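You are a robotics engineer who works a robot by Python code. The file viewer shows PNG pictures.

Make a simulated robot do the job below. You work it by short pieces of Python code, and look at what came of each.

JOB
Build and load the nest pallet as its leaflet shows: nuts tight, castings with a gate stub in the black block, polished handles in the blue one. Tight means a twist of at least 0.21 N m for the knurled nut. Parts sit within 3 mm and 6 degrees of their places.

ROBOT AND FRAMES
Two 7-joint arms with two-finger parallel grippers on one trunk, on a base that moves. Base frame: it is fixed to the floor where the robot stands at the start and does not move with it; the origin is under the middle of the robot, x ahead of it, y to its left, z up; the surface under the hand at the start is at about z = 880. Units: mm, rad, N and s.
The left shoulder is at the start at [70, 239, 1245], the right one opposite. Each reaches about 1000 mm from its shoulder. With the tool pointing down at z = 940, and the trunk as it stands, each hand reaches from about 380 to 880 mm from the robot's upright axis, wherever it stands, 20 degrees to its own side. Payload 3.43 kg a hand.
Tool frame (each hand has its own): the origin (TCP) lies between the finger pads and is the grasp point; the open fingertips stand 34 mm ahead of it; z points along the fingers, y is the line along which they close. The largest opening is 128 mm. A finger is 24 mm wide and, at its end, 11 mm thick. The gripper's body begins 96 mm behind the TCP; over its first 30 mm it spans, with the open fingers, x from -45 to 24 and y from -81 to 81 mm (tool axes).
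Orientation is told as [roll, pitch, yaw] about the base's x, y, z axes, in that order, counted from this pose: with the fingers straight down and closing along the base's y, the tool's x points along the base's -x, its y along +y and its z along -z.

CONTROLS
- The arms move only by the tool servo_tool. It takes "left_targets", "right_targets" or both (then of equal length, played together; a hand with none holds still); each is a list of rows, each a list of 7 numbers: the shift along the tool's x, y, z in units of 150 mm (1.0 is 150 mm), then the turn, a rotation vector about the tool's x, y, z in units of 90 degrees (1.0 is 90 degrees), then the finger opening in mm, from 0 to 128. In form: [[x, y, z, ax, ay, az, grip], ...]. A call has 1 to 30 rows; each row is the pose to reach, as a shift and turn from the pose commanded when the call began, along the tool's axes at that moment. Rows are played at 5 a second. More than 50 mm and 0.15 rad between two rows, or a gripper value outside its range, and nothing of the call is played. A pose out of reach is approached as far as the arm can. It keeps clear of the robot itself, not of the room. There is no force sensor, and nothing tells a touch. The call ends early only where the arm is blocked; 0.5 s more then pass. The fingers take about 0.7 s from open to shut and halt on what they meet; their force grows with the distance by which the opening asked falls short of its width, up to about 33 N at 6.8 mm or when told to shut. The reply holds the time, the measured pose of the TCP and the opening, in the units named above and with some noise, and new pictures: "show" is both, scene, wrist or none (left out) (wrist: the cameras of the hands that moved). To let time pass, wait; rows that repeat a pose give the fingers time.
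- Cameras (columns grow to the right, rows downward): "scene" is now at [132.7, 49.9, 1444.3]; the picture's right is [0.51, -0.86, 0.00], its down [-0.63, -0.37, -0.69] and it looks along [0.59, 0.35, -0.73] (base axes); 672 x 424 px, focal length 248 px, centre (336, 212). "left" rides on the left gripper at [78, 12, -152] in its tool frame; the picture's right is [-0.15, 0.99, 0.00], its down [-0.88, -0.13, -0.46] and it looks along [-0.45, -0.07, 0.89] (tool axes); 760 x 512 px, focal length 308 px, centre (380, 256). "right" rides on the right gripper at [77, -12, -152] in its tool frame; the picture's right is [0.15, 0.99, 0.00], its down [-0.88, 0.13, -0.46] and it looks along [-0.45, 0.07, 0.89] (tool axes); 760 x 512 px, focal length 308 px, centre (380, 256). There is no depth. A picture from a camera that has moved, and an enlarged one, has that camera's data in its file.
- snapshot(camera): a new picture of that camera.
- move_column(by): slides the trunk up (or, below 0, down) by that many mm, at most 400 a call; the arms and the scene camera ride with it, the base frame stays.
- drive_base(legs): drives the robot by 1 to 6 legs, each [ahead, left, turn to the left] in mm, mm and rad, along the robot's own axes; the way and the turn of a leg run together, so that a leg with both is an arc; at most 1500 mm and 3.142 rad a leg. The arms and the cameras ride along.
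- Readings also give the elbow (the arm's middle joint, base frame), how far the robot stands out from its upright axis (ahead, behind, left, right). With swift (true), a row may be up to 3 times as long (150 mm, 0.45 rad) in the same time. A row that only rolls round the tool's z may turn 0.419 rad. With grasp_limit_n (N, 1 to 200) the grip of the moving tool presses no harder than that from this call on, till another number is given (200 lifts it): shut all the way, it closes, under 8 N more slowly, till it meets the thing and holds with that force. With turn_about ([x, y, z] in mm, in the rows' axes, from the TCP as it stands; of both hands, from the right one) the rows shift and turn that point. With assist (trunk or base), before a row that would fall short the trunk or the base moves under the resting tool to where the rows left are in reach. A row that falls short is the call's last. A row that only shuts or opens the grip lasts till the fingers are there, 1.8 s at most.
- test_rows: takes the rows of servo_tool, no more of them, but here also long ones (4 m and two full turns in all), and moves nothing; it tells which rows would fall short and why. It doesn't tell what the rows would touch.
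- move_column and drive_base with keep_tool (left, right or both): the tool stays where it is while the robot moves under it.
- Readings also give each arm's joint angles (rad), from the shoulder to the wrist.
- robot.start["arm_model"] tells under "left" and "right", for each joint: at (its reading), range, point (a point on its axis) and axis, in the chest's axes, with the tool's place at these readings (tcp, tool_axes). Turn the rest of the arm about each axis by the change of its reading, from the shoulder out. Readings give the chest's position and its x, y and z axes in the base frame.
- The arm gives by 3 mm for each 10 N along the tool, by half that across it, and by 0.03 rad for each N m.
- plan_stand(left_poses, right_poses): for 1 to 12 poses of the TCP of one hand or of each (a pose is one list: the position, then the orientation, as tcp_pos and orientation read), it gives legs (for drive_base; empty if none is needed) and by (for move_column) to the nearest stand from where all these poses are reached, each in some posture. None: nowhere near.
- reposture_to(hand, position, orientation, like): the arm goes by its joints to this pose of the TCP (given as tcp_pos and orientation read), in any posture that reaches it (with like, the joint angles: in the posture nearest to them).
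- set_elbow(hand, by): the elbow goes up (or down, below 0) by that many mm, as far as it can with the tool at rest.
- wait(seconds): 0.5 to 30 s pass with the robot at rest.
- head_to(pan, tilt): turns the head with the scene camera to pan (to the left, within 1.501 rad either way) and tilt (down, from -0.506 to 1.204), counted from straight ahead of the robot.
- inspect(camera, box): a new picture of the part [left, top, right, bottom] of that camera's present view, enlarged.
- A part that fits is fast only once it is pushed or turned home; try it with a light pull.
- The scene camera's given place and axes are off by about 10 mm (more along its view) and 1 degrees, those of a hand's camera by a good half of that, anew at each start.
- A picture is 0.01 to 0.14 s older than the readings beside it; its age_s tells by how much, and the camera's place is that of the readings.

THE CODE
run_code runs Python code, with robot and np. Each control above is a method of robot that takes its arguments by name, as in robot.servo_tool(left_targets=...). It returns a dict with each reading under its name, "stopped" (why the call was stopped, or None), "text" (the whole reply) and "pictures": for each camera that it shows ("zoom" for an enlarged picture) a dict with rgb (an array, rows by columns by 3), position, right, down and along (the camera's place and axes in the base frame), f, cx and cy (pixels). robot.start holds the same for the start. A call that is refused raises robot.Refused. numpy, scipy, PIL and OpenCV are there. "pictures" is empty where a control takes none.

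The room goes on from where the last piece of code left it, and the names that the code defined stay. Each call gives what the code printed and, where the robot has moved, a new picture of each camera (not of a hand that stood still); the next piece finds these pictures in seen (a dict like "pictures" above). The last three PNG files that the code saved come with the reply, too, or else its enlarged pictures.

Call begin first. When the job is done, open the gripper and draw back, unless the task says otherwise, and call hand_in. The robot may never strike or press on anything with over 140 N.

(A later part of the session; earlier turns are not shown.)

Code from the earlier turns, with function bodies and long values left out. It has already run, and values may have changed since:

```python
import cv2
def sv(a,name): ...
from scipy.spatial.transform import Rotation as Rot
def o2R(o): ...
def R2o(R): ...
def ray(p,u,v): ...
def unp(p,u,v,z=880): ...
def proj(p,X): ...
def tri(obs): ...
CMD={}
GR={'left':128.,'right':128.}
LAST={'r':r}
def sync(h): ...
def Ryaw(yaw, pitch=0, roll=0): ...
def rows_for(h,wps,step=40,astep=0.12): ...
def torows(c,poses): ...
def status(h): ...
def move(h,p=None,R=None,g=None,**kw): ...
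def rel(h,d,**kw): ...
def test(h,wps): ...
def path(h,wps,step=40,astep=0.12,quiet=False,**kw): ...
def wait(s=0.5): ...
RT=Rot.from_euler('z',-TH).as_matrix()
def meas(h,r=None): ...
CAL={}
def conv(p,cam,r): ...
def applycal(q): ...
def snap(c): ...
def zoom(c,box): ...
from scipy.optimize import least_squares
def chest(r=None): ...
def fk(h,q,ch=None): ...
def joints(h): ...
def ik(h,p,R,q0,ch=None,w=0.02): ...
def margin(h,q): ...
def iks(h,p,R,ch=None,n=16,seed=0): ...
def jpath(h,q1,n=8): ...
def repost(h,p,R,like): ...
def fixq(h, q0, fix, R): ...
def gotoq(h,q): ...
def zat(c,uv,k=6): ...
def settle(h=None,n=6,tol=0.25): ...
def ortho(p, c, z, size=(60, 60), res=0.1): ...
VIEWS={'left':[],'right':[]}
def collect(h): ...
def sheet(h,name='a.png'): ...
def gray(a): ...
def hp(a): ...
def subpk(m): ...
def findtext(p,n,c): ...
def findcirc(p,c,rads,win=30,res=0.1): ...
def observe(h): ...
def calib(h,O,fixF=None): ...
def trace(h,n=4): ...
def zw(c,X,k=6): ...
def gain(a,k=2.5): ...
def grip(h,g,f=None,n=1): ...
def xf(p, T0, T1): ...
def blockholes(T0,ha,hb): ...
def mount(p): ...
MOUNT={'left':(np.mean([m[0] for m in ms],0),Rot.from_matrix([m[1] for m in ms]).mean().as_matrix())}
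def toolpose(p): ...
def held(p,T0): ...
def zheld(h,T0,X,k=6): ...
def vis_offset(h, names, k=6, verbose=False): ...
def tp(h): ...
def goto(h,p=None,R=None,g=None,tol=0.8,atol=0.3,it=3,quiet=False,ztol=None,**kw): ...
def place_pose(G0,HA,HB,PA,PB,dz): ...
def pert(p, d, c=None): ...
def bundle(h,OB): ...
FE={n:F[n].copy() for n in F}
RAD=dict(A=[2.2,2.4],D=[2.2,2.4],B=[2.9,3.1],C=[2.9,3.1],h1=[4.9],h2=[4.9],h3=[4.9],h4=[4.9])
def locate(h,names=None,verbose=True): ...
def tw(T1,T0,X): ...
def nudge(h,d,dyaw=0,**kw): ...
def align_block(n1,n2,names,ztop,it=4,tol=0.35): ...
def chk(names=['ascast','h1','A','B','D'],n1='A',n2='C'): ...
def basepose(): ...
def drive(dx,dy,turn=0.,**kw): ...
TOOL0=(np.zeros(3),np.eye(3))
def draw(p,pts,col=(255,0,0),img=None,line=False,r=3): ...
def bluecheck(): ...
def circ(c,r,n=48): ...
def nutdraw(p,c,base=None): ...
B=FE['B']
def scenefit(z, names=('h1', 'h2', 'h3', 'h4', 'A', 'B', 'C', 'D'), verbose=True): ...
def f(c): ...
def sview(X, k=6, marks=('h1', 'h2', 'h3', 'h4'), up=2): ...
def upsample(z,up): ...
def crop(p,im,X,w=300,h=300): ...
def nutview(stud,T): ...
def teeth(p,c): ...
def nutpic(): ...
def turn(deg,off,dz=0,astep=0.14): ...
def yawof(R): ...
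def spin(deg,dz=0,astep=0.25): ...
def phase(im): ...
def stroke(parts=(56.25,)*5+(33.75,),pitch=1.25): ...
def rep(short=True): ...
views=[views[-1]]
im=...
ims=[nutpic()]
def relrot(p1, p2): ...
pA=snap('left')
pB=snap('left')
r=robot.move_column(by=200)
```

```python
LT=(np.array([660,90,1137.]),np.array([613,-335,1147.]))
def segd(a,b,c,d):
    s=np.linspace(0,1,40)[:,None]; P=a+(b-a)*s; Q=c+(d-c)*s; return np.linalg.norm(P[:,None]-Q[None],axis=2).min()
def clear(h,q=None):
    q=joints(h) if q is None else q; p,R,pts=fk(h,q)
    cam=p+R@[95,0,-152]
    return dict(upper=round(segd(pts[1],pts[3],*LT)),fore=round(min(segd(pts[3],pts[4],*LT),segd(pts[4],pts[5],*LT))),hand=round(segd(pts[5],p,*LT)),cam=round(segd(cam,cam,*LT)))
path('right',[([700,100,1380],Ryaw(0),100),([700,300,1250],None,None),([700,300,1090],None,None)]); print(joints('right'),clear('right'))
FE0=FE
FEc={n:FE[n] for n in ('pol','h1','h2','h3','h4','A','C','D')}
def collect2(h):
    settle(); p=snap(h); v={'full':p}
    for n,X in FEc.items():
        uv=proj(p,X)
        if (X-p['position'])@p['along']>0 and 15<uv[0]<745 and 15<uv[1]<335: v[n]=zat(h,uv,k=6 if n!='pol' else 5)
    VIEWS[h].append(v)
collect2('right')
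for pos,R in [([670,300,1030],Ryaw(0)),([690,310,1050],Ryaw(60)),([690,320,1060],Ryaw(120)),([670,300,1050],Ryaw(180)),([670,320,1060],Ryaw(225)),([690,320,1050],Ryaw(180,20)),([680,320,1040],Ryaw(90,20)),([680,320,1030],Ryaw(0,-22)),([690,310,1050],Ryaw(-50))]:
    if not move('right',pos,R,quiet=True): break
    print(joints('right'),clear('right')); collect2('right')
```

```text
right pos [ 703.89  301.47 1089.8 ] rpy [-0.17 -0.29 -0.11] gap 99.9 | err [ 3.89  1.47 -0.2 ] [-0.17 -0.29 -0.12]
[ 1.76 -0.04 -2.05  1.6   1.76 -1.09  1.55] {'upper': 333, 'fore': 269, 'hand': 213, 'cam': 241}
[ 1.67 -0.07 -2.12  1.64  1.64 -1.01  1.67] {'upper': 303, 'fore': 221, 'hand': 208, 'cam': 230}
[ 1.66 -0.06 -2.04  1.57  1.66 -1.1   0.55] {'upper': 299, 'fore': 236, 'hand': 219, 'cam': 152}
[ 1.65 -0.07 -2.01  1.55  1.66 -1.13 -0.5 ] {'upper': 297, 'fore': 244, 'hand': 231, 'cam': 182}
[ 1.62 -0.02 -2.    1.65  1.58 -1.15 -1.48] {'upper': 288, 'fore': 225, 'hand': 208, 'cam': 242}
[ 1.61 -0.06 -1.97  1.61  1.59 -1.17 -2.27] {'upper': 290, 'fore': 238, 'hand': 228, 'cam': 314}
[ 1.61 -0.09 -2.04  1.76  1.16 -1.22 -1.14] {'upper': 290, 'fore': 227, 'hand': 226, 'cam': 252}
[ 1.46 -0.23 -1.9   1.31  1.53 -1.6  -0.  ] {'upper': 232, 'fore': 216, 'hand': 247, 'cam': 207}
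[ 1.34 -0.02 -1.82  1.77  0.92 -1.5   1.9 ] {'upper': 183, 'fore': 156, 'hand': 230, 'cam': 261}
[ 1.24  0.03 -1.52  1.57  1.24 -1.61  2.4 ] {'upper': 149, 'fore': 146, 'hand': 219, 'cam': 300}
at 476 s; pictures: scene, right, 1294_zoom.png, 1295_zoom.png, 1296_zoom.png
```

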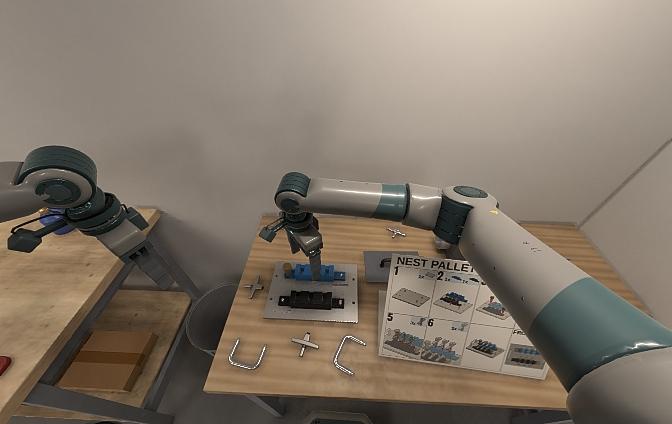

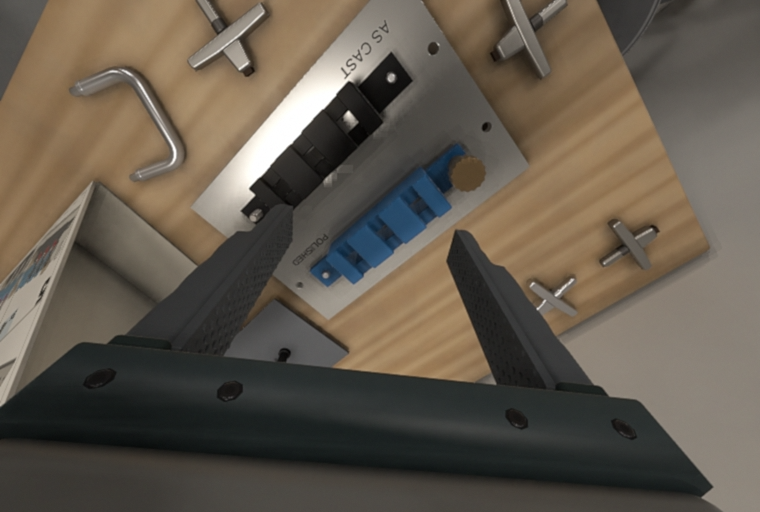

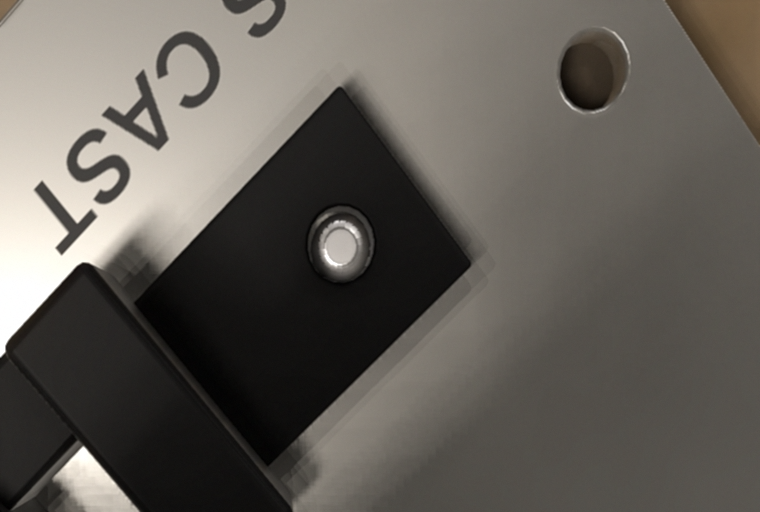

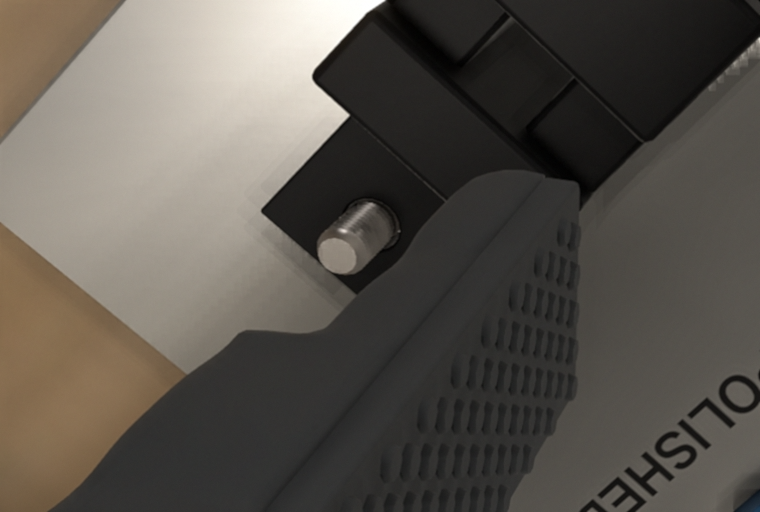

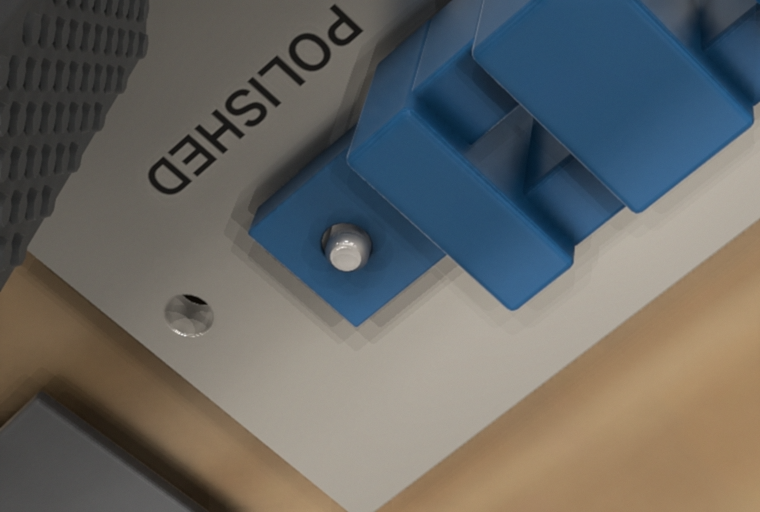

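```python
def elbow(h,by):
    r=robot.set_elbow(hand=h,by=by); LAST['r']=r
    if r['stopped']: print(r['stopped'])
    print('elbow',RT@np.array(r[h+'_elbow']),joints(h),clear(h))
elbow('right',140)
def obs2(h,win):
    O=[]
    for k,v in enumerate(VIEWS[h]):
        for n in FEc:
            if n not in v: continue
            applycal(v[n])
            if n=='pol': X,sc=findtext(v[n],n,FE[n]); ok=sc>0.75
            else: X,sc,_=findcirc(v[n],FE[n],RAD[n],win=2*RAD[n][-1]+win); ok=sc>0.55
            if ok: O.append((k,n,v[n],proj(v[n],X)))
    return O
def calib2(h,O):
    ks=sorted(set(o[0] for o in O))
    def f(x):
        CAL[h]=x[:6]; D=x[6:].reshape(-1,6); res=[]
        for k,n,p,uv in O:
            q=pert(applycal(p),D[ks.index(k)]); d=np.linalg.norm(FE[n]-q['position'])
            res+=list((proj(q,FE[n])-uv)*d/q['f']/0.2)
        return np.r_[res,(D/np.array([.7,.7,.7,.001,.001,.001])).ravel(),x[:3]/5,x[3:6]/0.012]
    s=least_squares(f,np.r_[CAL.get(h,np.zeros(6)),np.zeros(6*len(ks))],x_scale='jac',loss='soft_l1',f_scale=2,max_nfev=25); r=f(s.x)
    print(len(O),'cal',s.x[:3],np.degrees(s.x[3:6]),'med',np.median(np.abs(r[:2*len(O)]))*0.2,'sd',s.x[6:].reshape(-1,6).std(0)*[1,1,1,57.3,57.3,57.3])
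calib2('right',[o for o in obs2('right',18) if o[1][0] in 'hp']); calib2('right',obs2('right',6))
ms=[mount(v['full']) for v in VIEWS['right']]
MOUNT['right']=(np.mean([m[0] for m in ms],0),Rot.from_matrix([m[1] for m in ms]).mean().as_matrix()); print(MOUNT['right'][0])
ims=[]
for sg in (-1,1):
    g=LAST['r']['right_finger_gap']/2
    z=zheld('right',TOOL0,[12,sg*g,34],6)
    im=draw(z,[[12,sg*g,0],[12,sg*g,34],[-12,sg*g,34],[-12,sg*g,0]],line=True)
    im=draw(z,[[12,sg*g,34],[12,sg*(g+11),34],[12,sg*(g+11),17]],(0,255,0),im,line=True); ims.append(gain(im,1.8))
sv(np.hstack(ims),'a.png')
```

```text
elbow [ 665.28   -2.6  1422.3 ] [ 1.6  -0.04 -1.98  1.57  1.59 -1.17  2.47] {'upper': 281, 'fore': 227, 'hand': 219, 'cam': 300}
39 cal [ 3.76 -2.76  2.85] [-0.29  0.26  0.04] med 0.055111656087745556 sd [0.5  0.41 0.4  0.02 0.02 0.04]
60 cal [ 3.78 -2.59  2.93] [-0.25  0.25  0.03] med 0.07792578155546055 sd [0.5  0.41 0.39 0.02 0.02 0.04]
[  77.07  -11.92 -152.53]
at 478 s; pictures: scene, a.png
```

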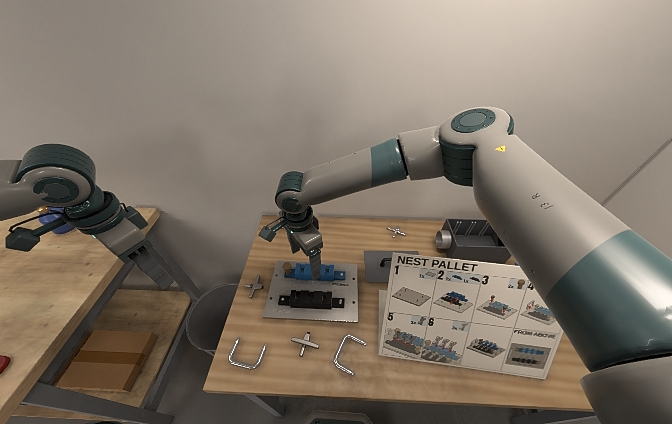

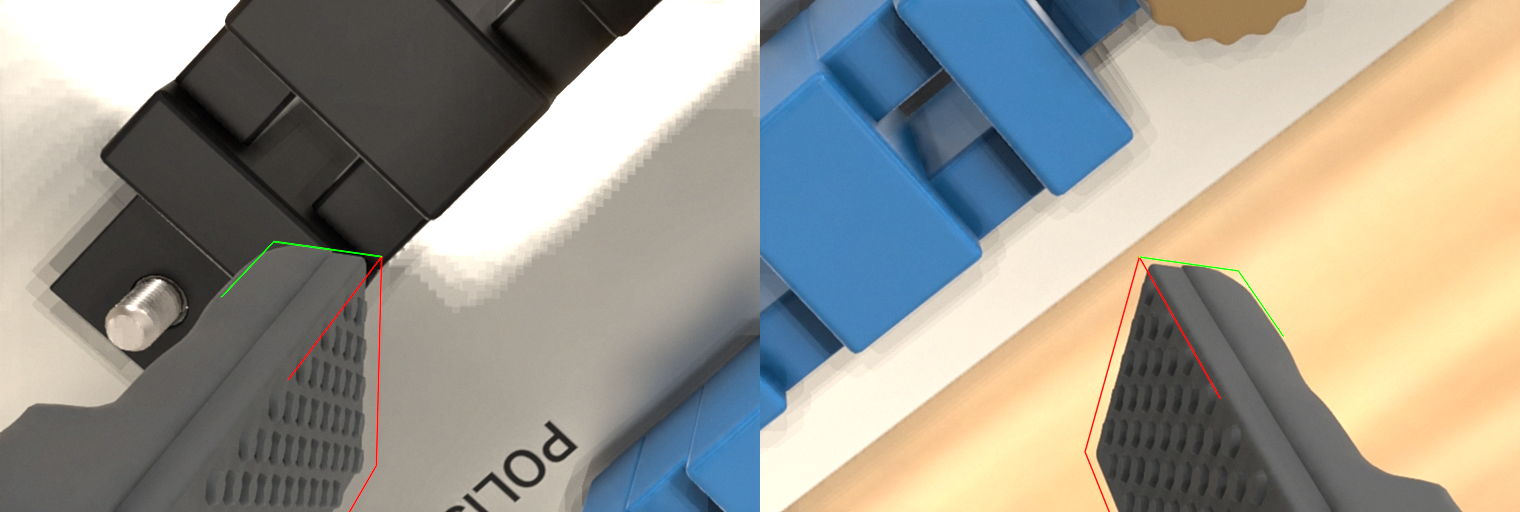

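```python
for pos,R in [([760,300,1120],Ryaw(60)),([810,220,1120],Ryaw(170)),([810,60,1120],Ryaw(180)),([790,-120,1110],Ryaw(180))]:
    if not move('right',pos,R,quiet=True): break
    print(joints('right'),clear('right'))
    if pos[1]==60: settle(); V1=snap('right')
settle(); V2=snap('right'); sv(V1['rgb'],'a.png')
```

```text
[ 1.62  0.   -1.83  1.4   1.66 -1.32  0.33] {'upper': 299, 'fore': 277, 'hand': 231, 'cam': 194}
[ 1.58  0.15 -1.79  1.38  1.62 -1.36 -1.74] {'upper': 286, 'fore': 270, 'hand': 196, 'cam': 300}
[ 1.61  0.49 -1.81  1.6   1.59 -1.34 -2.03] {'upper': 289, 'fore': 268, 'hand': 152, 'cam': 282}
[ 1.61  0.84 -1.85  1.68  1.57 -1.32 -2.29] {'upper': 292, 'fore': 250, 'hand': 155, 'cam': 278}
at 491 s; pictures: scene, right, a.png
```

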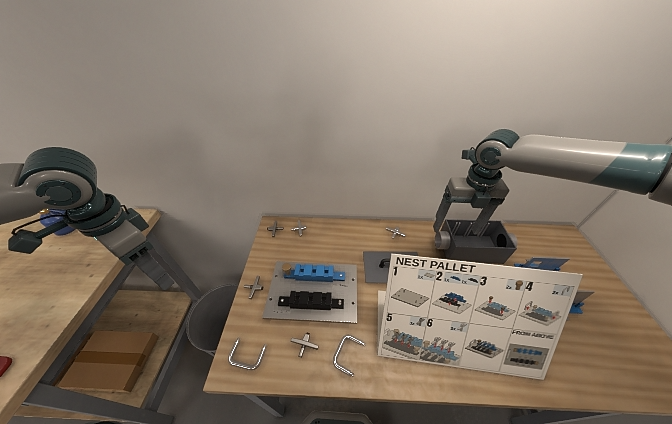

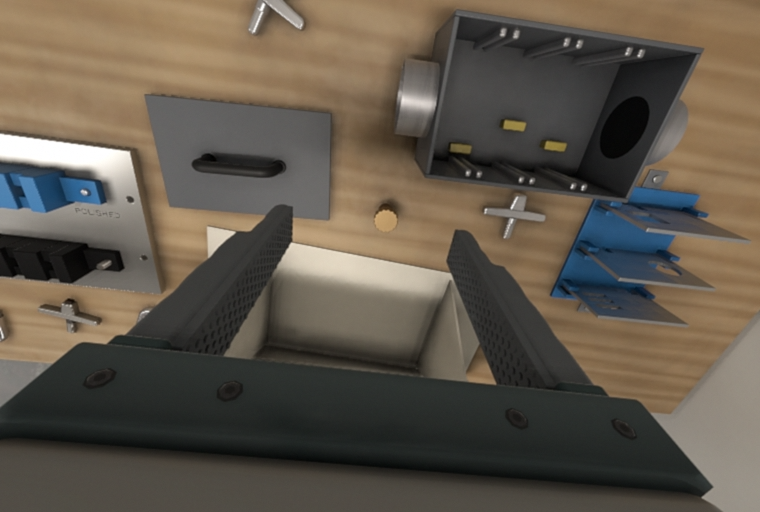

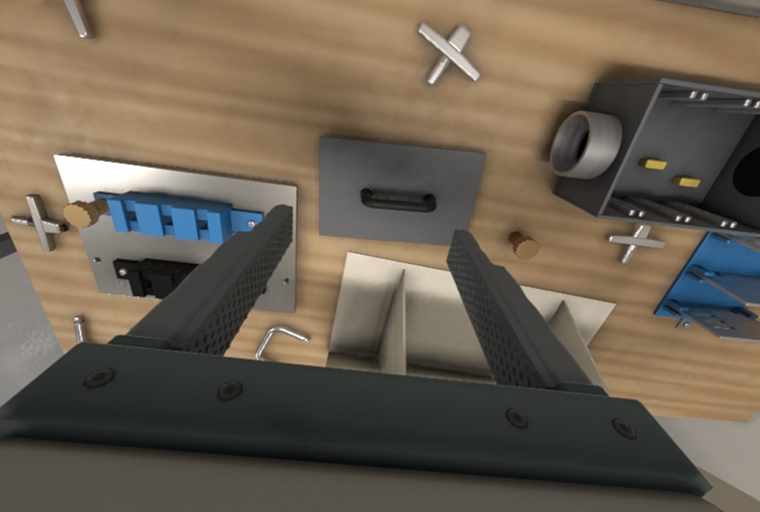

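```python
for n,(a,b) in dict(nut=((525,249),(385,219.5)),boxNL=((598,215),(426,177)),boxFL=((662,79),(456,11)),c6=((636,240),(514,214))).items():
    print(n,tri([(V1,a),(V2,b)]))
print('boxNR',unp(V2,627,199,990),'rack',unp(V2,551,295,885),unp(V2,595,199,885),'card',unp(V2,609,209,980),unp(V2,597,316,980))
N2=unp(V2,385,219.5,922.8); print(N2)
goto('right',[N2[0],N2[1],1000],Ryaw(180),46,tol=1.0,step=20); print(clear('right'))
def nutfind(h,c):
    z=zw(h,c,6); im=gain(ortho(z,c,c[2],(40,36),0.125),1.4); return z,im
z,im=nutfind('right',N2); sv(np.hstack([cv2.resize(im,None,fx=1.6,fy=1.6),draw(z,circ(N2,14),line=True)]),'a.png')
```

```text
nut (array([ 746.51, -144.05,  913.77]), [array([ 0.2, -0.6]), array([-0.1,  0.6])])
boxNL (array([ 815.69, -171.46,  970.34]), [array([-0.3,  0.8]), array([ 0.2, -1. ])])
boxFL (array([ 938.95, -167.54,  972.18]), [array([-0.,  0.]), array([ 0. , -0.1])])
c6 (array([ 767.82, -309.21,  884.5 ]), [array([-0.2,  0.4]), array([ 0.2, -0.5])])
boxNR [ 824.9  -352.01  990.  ] rack [ 654.68 -405.32  885.  ] [ 800.53 -403.3   885.  ] card [ 811.55 -348.58  980.  ] [ 689.8 -395.9  980. ]
[ 750.62 -143.4   922.8 ]
right at [ 750.79 -143.18 1000.71] camerr [0.17 0.22 0.71] [-0.16 -0.07  0.14] readerr [ 1.07 -0.22  0.2 ] gap 45.9 it 1
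{'upper': 251, 'fore': 146, 'hand': 112, 'cam': 207}
at 495 s; pictures: scene, right, a.png
```

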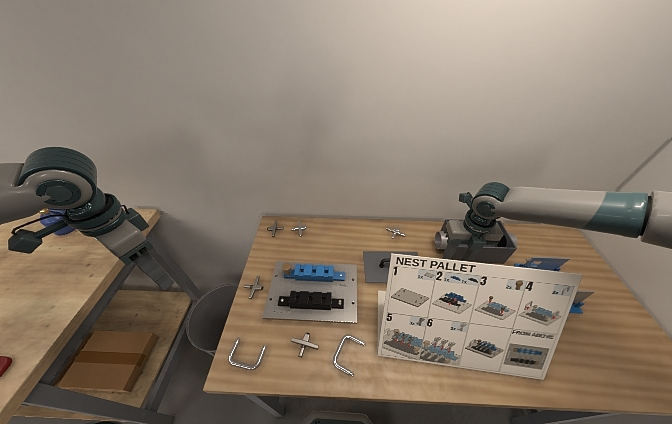

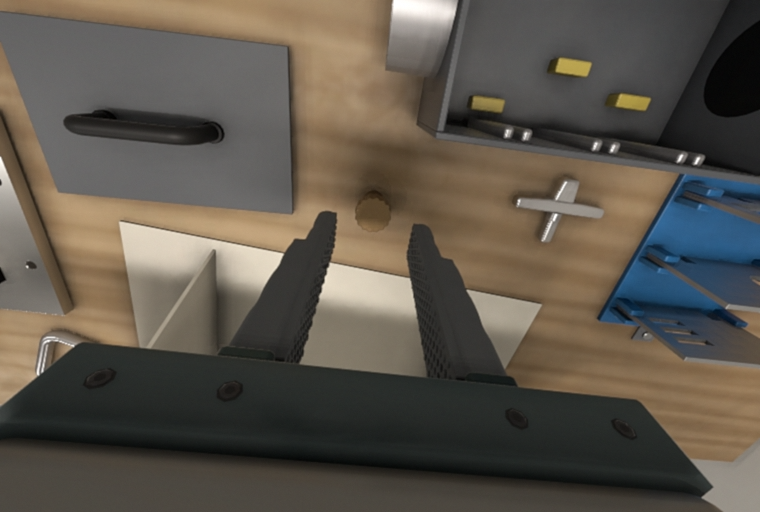

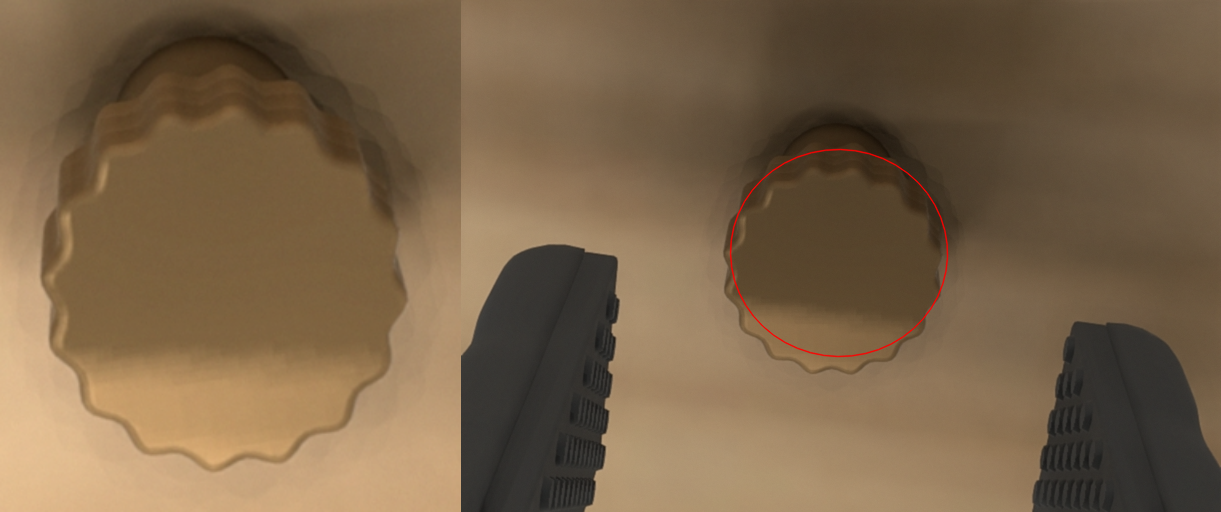

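```python
elbow('right',50)
goto('right',[748,-143.1,970],tol=1.0,step=10); print(clear('right'))
goto('right',[748,-143.1,944.5],tol=0.8,step=8); print(clear('right'))
grip('right',0,25,n=3)
rel('right',[0,0,20],step=5); settle()
GR0=(np.zeros(3),Ryaw(0))
z=zheld('right',GR0,[0,0,-28],6); im=gain(ortho(z,[0,0],-21.8,(40,36),0.125),1.4); print(phase(im)); sv(im,'a.png')
```

```text
elbow [ 551.74 -339.59 1432.  ] [ 1.63  0.81 -2.23  1.71  1.51 -0.95 -2.23] {'upper': 293, 'fore': 148, 'hand': 114, 'cam': 208}
right at [ 748.15 -144.05  968.91] camerr [ 0.15 -0.95 -1.09] [-0.08 -0.06  0.26] readerr [-0.81 -1.65 -0.2 ] gap 45.9 it 0
{'upper': 263, 'fore': 126, 'hand': 110, 'cam': 205}
right at [ 748.31 -142.88  943.27] camerr [ 0.31  0.22 -1.23] [-0.15 -0.03 -0.37] readerr [ 0.02  1.76 -0.3 ] gap 45.9 it 3
{'upper': 247, 'fore': 113, 'hand': 110, 'cam': 209}
right pos [ 747.51 -141.59  944.5 ] rpy [  0.06  -0.11 179.63] gap 27.3 | err [-0.49  1.51  0.  ] [-0.06  0.11 -0.37]
right pos [ 746.53 -141.69  964.  ] rpy [  0.06  -0.11 179.63] gap 27.3 | err [-1.47  1.41 -0.5 ] [-0.06  0.11 -0.37]
[ 3.8 -0.7 -0.3]
at 507 s; pictures: scene, right, a.png
```

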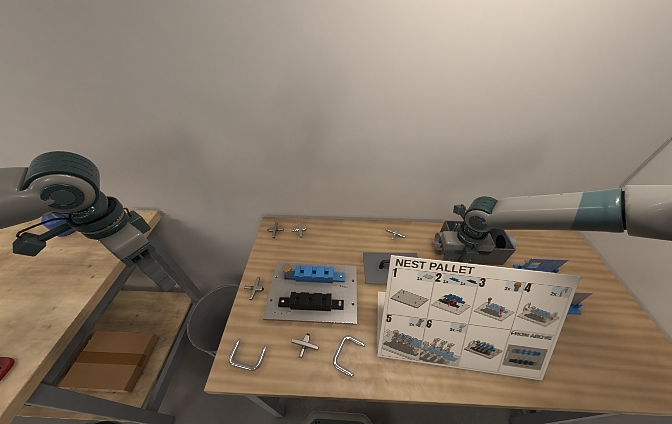

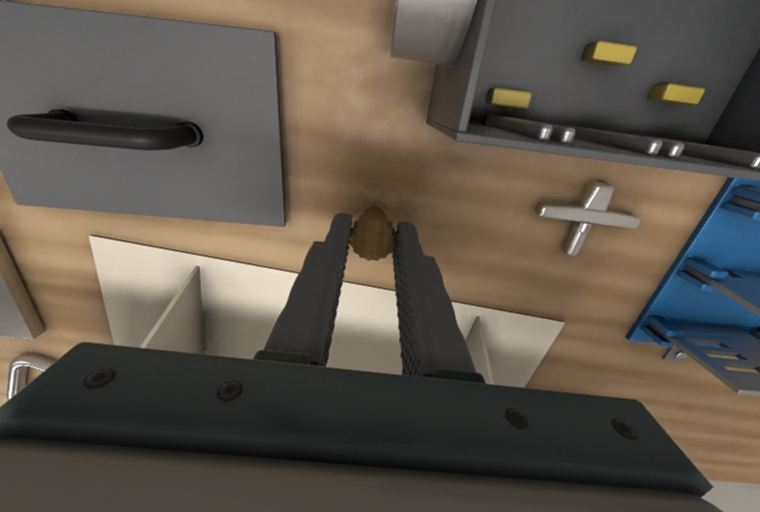

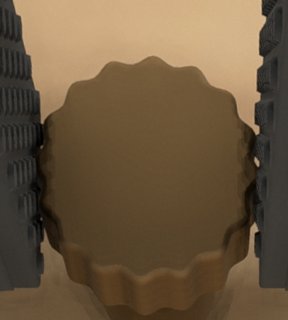

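```python
for pos in ([760,-143,1015],[800,-30,1015],[840,130,1015],[840,220,1000],[840,220,965]):
    if not move('right',pos,step=12,quiet=True): break
    print(joints('right'),clear('right'),LAST['r']['right_finger_gap'])
goto('right',[840,220,950],tol=1.0,step=5)
nudge('right',[0,0,-7],step=2); settle(); print(tp('right')[0],meas('right')[0])
z=zheld('right',GR0,[0,0,-28],6); im2=gain(ortho(z,[0,0],-21.8,(40,36),0.125),1.4); print(phase(im2))
grip('right',50)
rel('right',[0,0,60],step=10); settle()
N2=np.array([840,220,922.8]); z,im=nutfind('right',N2); sv(np.hstack([im2,im]),'a.png')
```

```text
[ 1.61  0.82 -2.14  1.7   1.52 -1.03 -2.25] {'upper': 287, 'fore': 164, 'hand': 121, 'cam': 218} 27.3
[ 1.56  0.57 -2.08  1.57  1.56 -1.06 -2.14] {'upper': 274, 'fore': 189, 'hand': 151, 'cam': 247} 27.3
[ 1.52  0.23 -2.02  1.29  1.65 -1.12 -2.08] {'upper': 257, 'fore': 208, 'hand': 183, 'cam': 278} 27.3
[ 1.46  0.04 -1.98  1.11  1.65 -1.15 -2.06] {'upper': 236, 'fore': 199, 'hand': 220, 'cam': 302} 27.3
[ 1.42  0.02 -2.02  1.05  1.66 -1.11 -2.09] {'upper': 212, 'fore': 174, 'hand': 220, 'cam': 303} 27.3
right at [839.34 219.53 951.05] camerr [-0.66 -0.47  1.05] [ 0.11  0.44 -0.21] readerr [-1.91 -0.57  1.2 ] gap 27.3 it 3
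[839.88 219.78 944.68] [841.09 219.9  946.1 ]
[ 3.  -0.8 -0.2]
right pos [840.24 220.5  943.3 ] rpy [ -0.23   0.06 179.58] gap 50.3 | err [0.24 0.5  0.3 ] [ 0.23 -0.06 -0.42]
right pos [ 839.95  218.38 1003.  ] rpy [ -0.23   0.06 179.58] gap 50.3 | err [-0.05 -1.62  0.  ] [ 0.23 -0.06 -0.42]
at 529 s; pictures: scene, right, a.png
```

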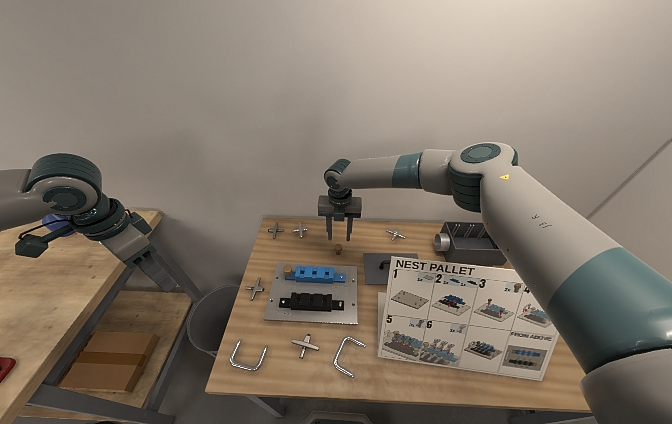

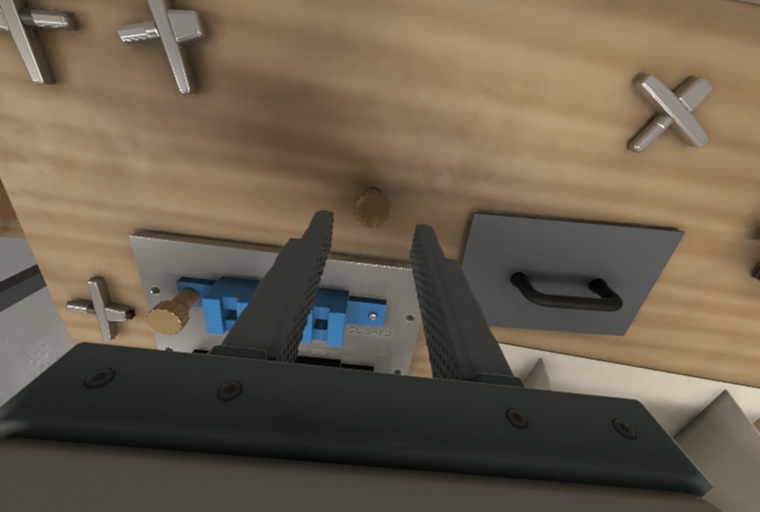

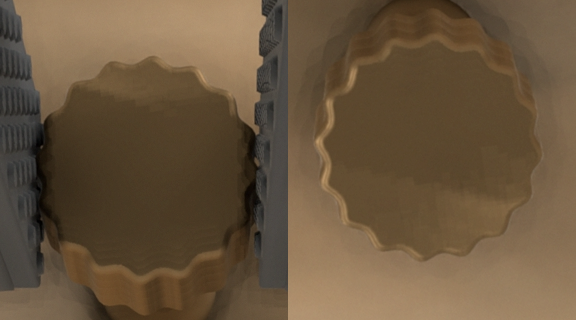

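```python
path('right',[([830,200,1150],None,None),([760,-60,1280],None,None),([700,-200,1330],Ryaw(90),None)]); print(joints('right'),clear('right'))
path('left',[([680,450,1100],Ryaw(0),46),([841,220,1020],None,None)]); print(joints('left'),clear('left'))
goto('left',[841.2,220.2,975],tol=0.8,step=15)
z,im=nutfind('left',N2); ph=phase(im); print(ph); sv(im,'a.png')
```

```text
right pos [ 701.52 -200.23 1329.9 ] rpy [-0.06 -0.23 89.9 ] gap 50.3 | err [ 1.52 -0.23 -0.1 ] [ 0.23 -0.06 -0.1 ]
[ 2.23  1.07 -2.09  1.91  1.88 -1.54 -0.81] {'upper': 449, 'fore': 424, 'hand': 200, 'cam': 346}
left pos [ 842.1   219.14 1017.  ] rpy [ 0.17 -0.23  0.  ] gap 46.2 | err [ 1.1  -0.86 -3.  ] [ 0.17 -0.23  0.  ]
[ 1.29  0.22 -1.59  1.25  1.33 -1.41  1.05] {'upper': 437, 'fore': 248, 'hand': 219, 'cam': 156}
left at [841.63 220.7  975.08] camerr [0.43 0.5  0.08] [-0.22  0.38  0.07] readerr [-1.31  0.52 -1.2 ] gap 46.2 it 3
[3.8 0.7 1.4]
at 545 s; pictures: scene, right, left, a.png
```

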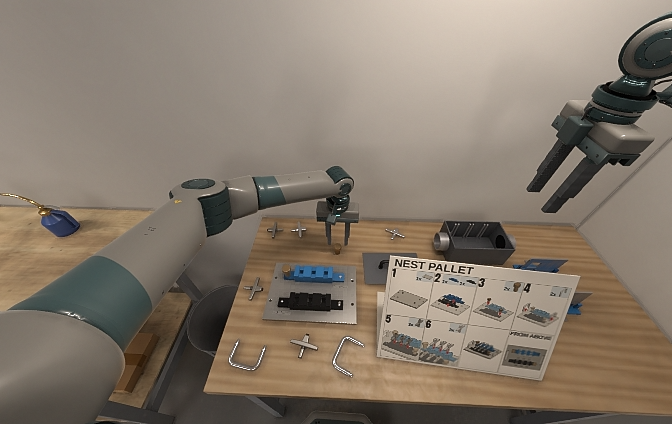

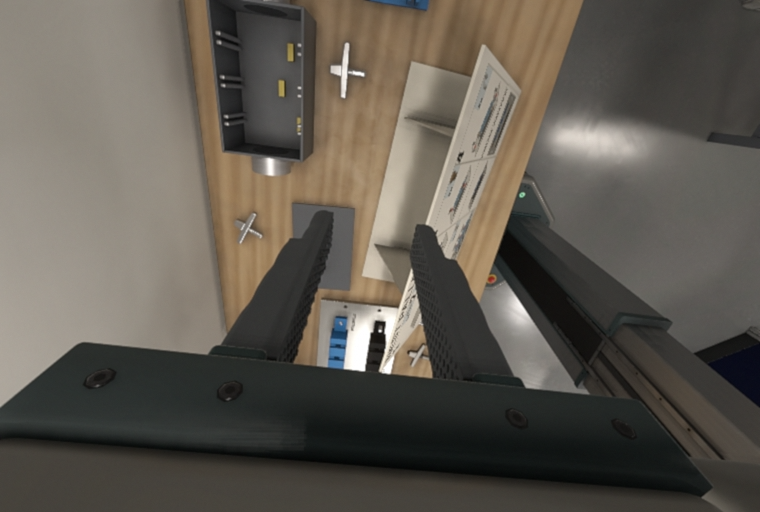

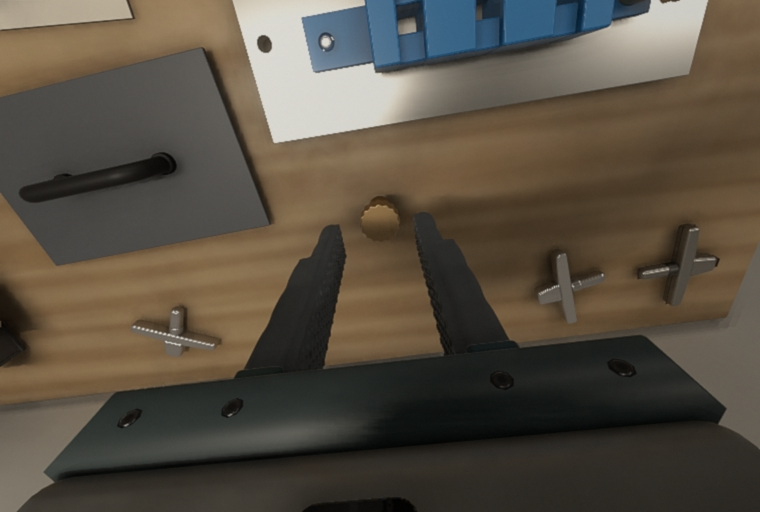

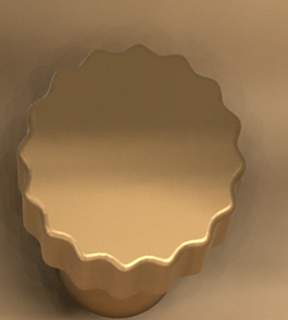

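```python
goto('left',[840.8,221.2,944.5],tol=0.7,step=8)
grip('left',0,25,n=3)
rel('left',[0,0,20],step=5); settle()
G0=(np.zeros(3),Ryaw(0)); NT=np.array([0.,0,-21.8])
im=nutpic(); ph=phase(im); print(ph)
NB=np.array([ph[1]+0.5,ph[2]-0.3,-64.5]); C=FE['C']
path('left',[([841,221,1005],None,None),([800,221,1005],Ryaw(-90),None),([C[0],C[1],1005],None,None),([C[0],C[1],990],None,None)],step=12,astep=0.08); settle()
print(joints('left'),clear('left'))
T=locate('left',['h1','h2','h3','h4','A','D','pol']); print(tw(T,G0,NB)-C); print(phase(nutpic()))
sv(nutview(C,T),'a.png')
```

```text
left at [840.39 220.68 945.19] camerr [-0.41 -0.52  0.69] [-0.15 -0.01  0.05] readerr [-0.12 -0.64  0.9 ] gap 46.2 it 2
left pos [841.19 220.5  945.1 ] rpy [0.06 0.11 0.06] gap 27.5 | err [ 0.39 -0.7   0.6 ] [0.06 0.11 0.06]
left pos [840.87 220.5  963.  ] rpy [-0.06  0.11  0.06] gap 27.5 | err [ 0.07 -0.7  -1.5 ] [-0.06  0.11  0.06]
[ 3.8 -1.7  0.3]
left pos [634.29 200.96 990.9 ] rpy [ -0.11   0.11 -89.78] gap 27.5 | err [ 0.94 -2.61  0.9 ] [0.11 0.11 0.22]
[ 1.27  0.31 -1.79  1.92  1.19 -1.39  0.1 ] {'upper': 469, 'fore': 145, 'hand': 112, 'cam': 205}
 h3[-8.4  8.3]0.28X h4[-0.7 -0.3]0.86 D[-0.6  0.1]0.66 pol[-0.7 -0.3]0.81 
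  corr [-0.62 -0.07  0.24] [-0.01  0.02 -0.  ] res [-0.   0.1  0.  -0.3 -0.   0.1]
[ 0.36 -1.88  8.47]
[ 3.  -2.1  0.1]
scene shift [[-0.3, 0.4], [-0.5, 0.3]]
at 563 s; pictures: scene, left, a.png
```

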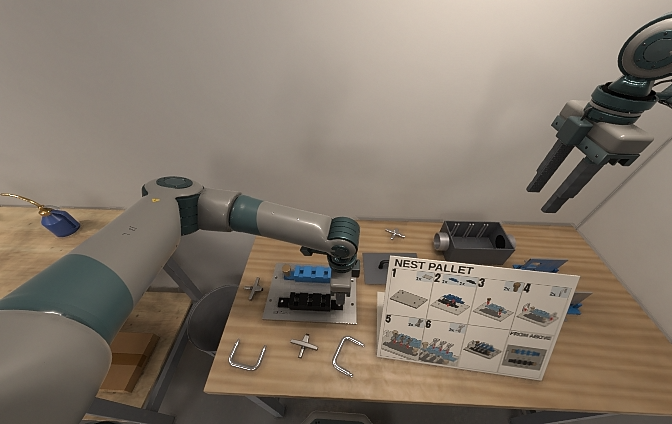

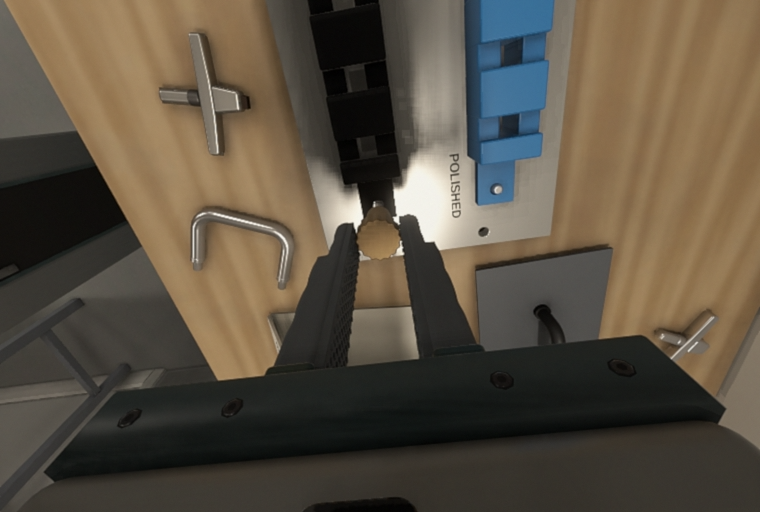

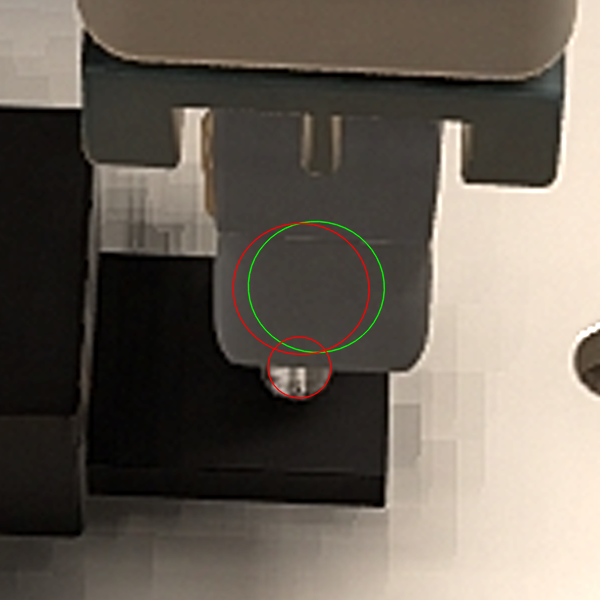

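```python
NB=np.array([-1.7,0,-64.5]); NM3=['h4','D','pol']
for i in range(5):
    T=locate('left',NM3,verbose=False); e=tw(T,G0,NB)-C; print(e)
    if np.linalg.norm(e[:2])<0.5 and abs(e[2]-2.5)<1.2: break
    nudge('left',np.r_[-e[:2]*0.85,2.5-e[2]],step=4); settle()
for dz in (5,4,3):
    nudge('left',[0,0,-dz],step=1.5); settle(); T=locate('left',NM3,verbose=False); ph=phase(nutpic()); print(tw(T,G0,NB)-C,CMD['left'][0],T[0],ph)
sv(nutview(C,T),'a.png')
```

```text
[ 0.36 -1.38  8.48]
[-1.53  0.4   3.1 ]
[ 0.48 -0.78  2.19]
[0.37 0.28 2.48]
[ 0.36  0.77 -2.96] [633.93 205.07 978.73] [633.65 202.52 979.85] [ 3.  -2.1  0.1]
[ 0.38  0.68 -7.62] [633.93 205.07 974.73] [633.78 202.76 975.19] [ 3.  -2.1  0.1]
[ 0.    0.22 -9.65] [633.93 205.07 971.73] [633.35 202.19 973.16] [ 3.  -1.9 -0.1]
scene shift [[-0.7, 0.7]]
at 572 s; pictures: scene, left, a.png
```

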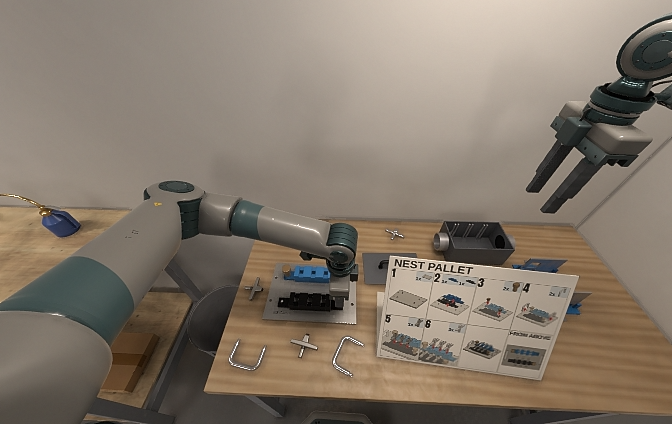

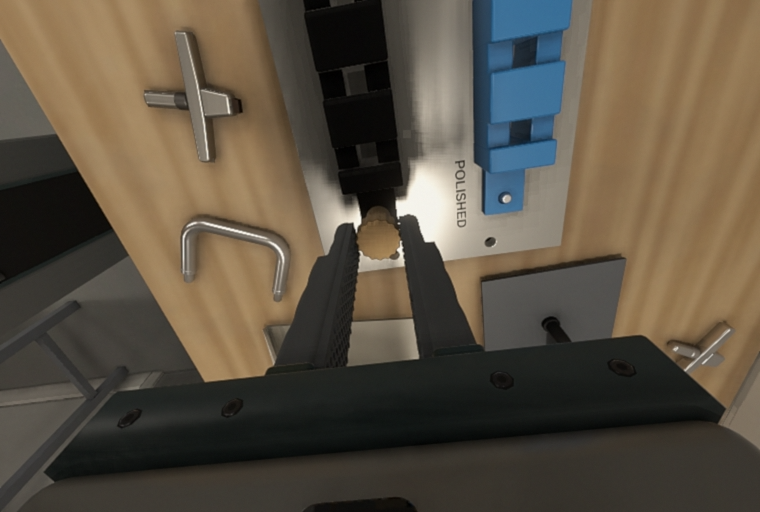

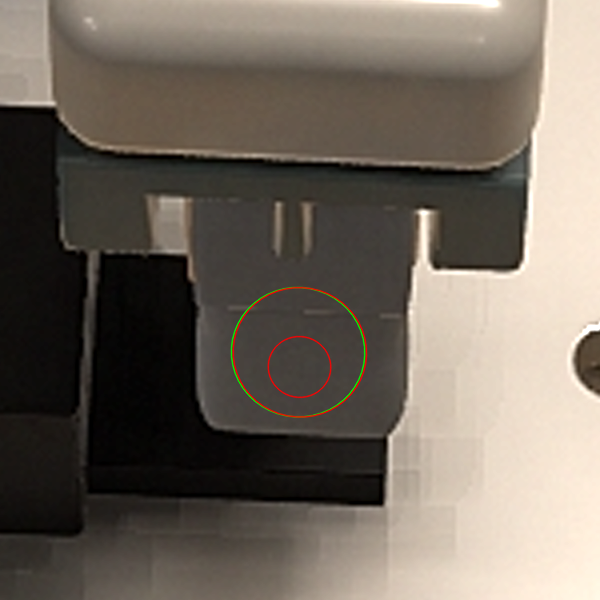

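```python
s=snap('scene'); za=zat('scene',proj(s,[660,88,1136]),4); 
r_=snap('right'); zb=zat('right',proj(r_,[660,88,1136]),4)
sv(np.hstack([np.vstack([draw(za,[[660,88,1136]],r=6),np.zeros((88,672,3),np.uint8)]),draw(zb,[[660,88,1136]],r=6)]),'a.png')
print(proj(za,[660,88,1136]),proj(zb,[660,88,1136]))
print(unp(s,376,356,882), unp(V1,347,253,883))
```

```text
[334.54 212.5 ] [378.79 257.24]
[503.43  96.73 882.  ] [692.11  84.35 883.  ]
at 572 s; pictures: a.png
```

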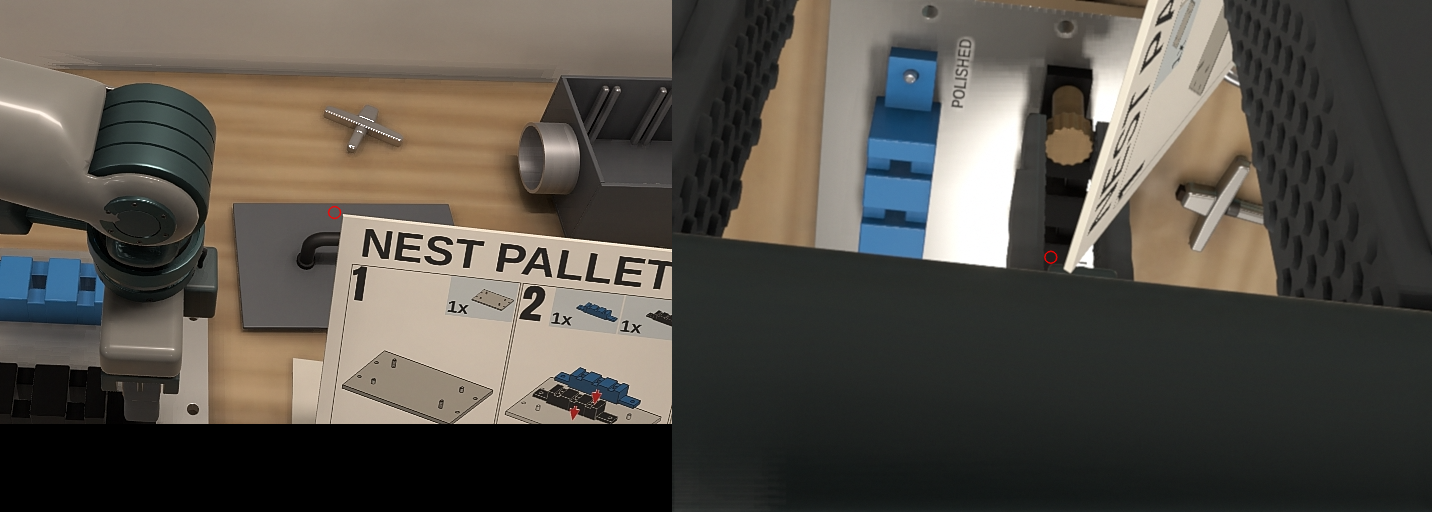

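```python
print(tri([(za,(343,214)),(zb,(397,271))]))
LT=(np.array([655,84,1143.]),LT[1])
nudge('left',[0,-0.5,-1.5]); 
for i in range(2):
    turn(-50,-1.7,-0.15); settle(); rep(); print(phase(nutpic()))
nudge('left',[0,0,2]); grip('left',42)
ax=CMD['left'][0]+CMD['left'][1]@G0[1].T@np.array([-1.7,0,0]); print(ax)
move('left',[ax[0],ax[1],ax[2]],quiet=True); settle()
im0=nutpic(); print(phase(im0),tp('left')[0]); spin(200,astep=0.3); settle(); im1=nutpic(); print(phase(im1),tp('left')[0],joints('left'))
sv(np.hstack([im0,im1]),'a.png')
```

```text
(array([ 653.29,   84.83, 1144.52]), [array([-0.1, -0.2]), array([ 0.3, -0.2])])
yaw -140.0 cmdz 970.1 cam [632.5 205.  973.7] rot 0.01 gap 27.5 j7 -0.735 [ 3.8 -1.7  0.3]
yaw 170.0 cmdz 969.9 cam [632.7 204.8 974.1] rot 0.27 gap 27.5 j7 -1.559 [ 3.8 -1.7  0.6]
left pos [631.22 203.15 971.4 ] rpy [ -0.17   0.23 170.12] gap 42.4 | err [-1.04 -3.42 -0.53] [ 0.13 -0.26  0.12]
[633.93 206.27 971.93]
[3.8 0.2 0.8] [634.46 204.84 973.51]
[ 1.5 -1.8 -0.4] [634.34 204.93 972.18] [ 1.04  0.34 -1.55  1.89  1.04 -1.58  1.72]
at 585 s; pictures: scene, left, a.png
```

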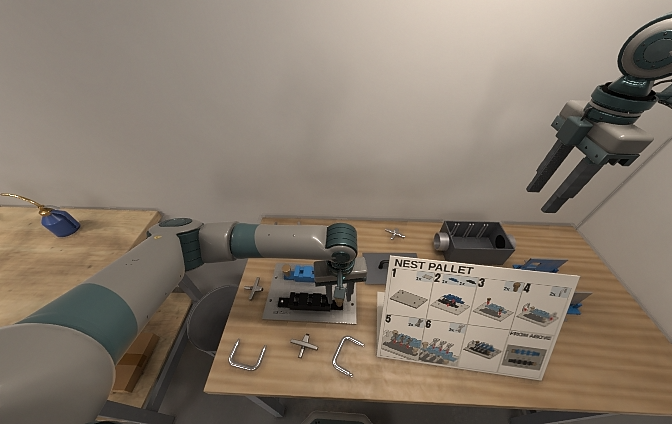

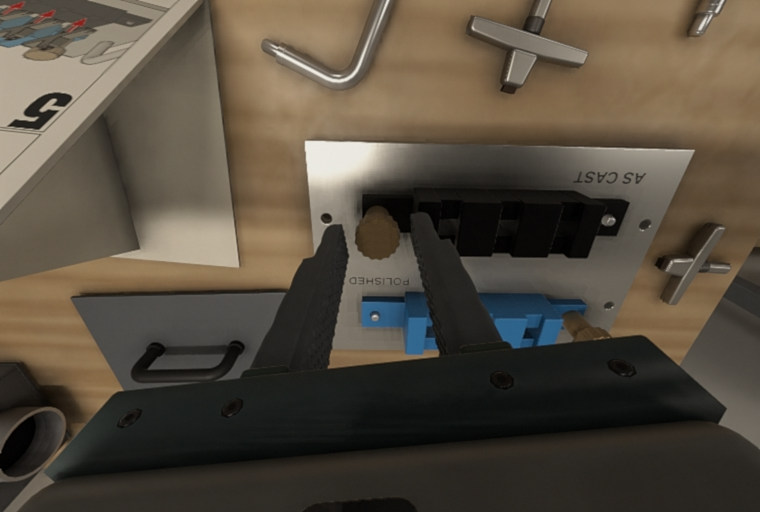

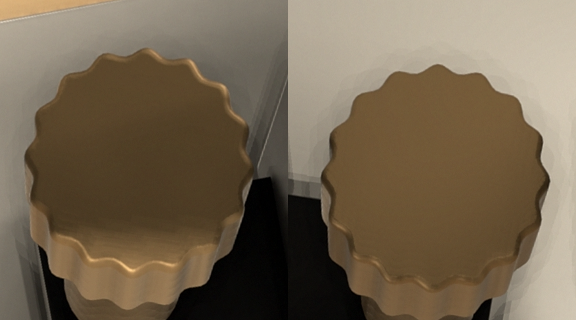

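```python
nudge('left',[-1.0,-0.7,-0.3]); elbow('left',80)
def stroke(parts,pitch=1.0):
    ims=[nutpic()]; p0=phase(ims[0]); slip=False; out=f'{p0}'
    for d in parts:
        spin(-d,-pitch*d/360,astep=0.2); settle(); ims.append(nutpic()); ph=phase(ims[-1]); T=tp('left')
        out+=f' | {ph[0]} lag {np.degrees(Rot.from_matrix(T[1]@CMD["left"][1].T).as_rotvec())[2]:.2f} z {T[0][2]:.1f}'
        if abs((ph[0]-p0[0]+11.25)%22.5-11.25)>3.1: slip=True; break
    print(out); return slip,np.hstack(ims)
def qgrip(h,g,f=None,n=1):
    kw={} if f is None else dict(grasp_limit_n=f)
    LAST['r']=robot.servo_tool(**{h+'_targets':[[0,0,0,0,0,0,float(g)]]*n},show='none',**kw); GR[h]=g
for k in range(5):
    qgrip('left',0,22,n=3)
    slip,im=stroke((56.25,56.25,56.25,33.75))
    if slip: print('SLIP',k); break
    qgrip('left',42); wait(0.5); spin(202.5,astep=0.35)
print(CMD['left'][0],yawof(CMD['left'][1]),joints('left'))
sv(im,'a.png')
```

```text
elbow [ 628.15  530.13 1296.1 ] [ 1.25  0.31 -1.82  1.9   1.15 -1.36  1.85] {'upper': 468, 'fore': 136, 'hand': 119, 'cam': 157}
[1.5 0.6 0.3] | 0.8 lag -0.33 z 972.2 | 0.0 lag -0.39 z 972.1 | 1.5 lag -0.18 z 971.4 | 21.0 lag -0.38 z 971.4
[1.5 0.2 0.2] | 0.8 lag -0.13 z 971.4 | 0.8 lag -0.08 z 971.8 | 1.5 lag -0.07 z 969.7 | 21.0 lag -0.15 z 969.1
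[2.2 1.1 0.2] | 0.8 lag -0.22 z 971.1 | 1.5 lag -0.13 z 969.9 | 2.2 lag -0.28 z 969.2 | 21.8 lag -0.44 z 968.0
[2.2 0.4 0.3] | 0.8 lag -0.58 z 969.7 | 1.5 lag -0.41 z 970.5 | 2.2 lag -0.28 z 970.4 | 2.2 lag -0.29 z 970.1
[ 2.2 -0.3  0.2] | 2.2 lag -0.18 z 968.4 | 1.5 lag -0.19 z 969.0 | 2.2 lag -0.20 z 968.3 | 0.0 lag -0.03 z 968.1
[632.93 205.57 968.82] 10.00000000000002 [ 1.19  0.32 -1.76  1.88  1.13 -1.4   1.81]
at 658 s; pictures: scene, left, a.png
```

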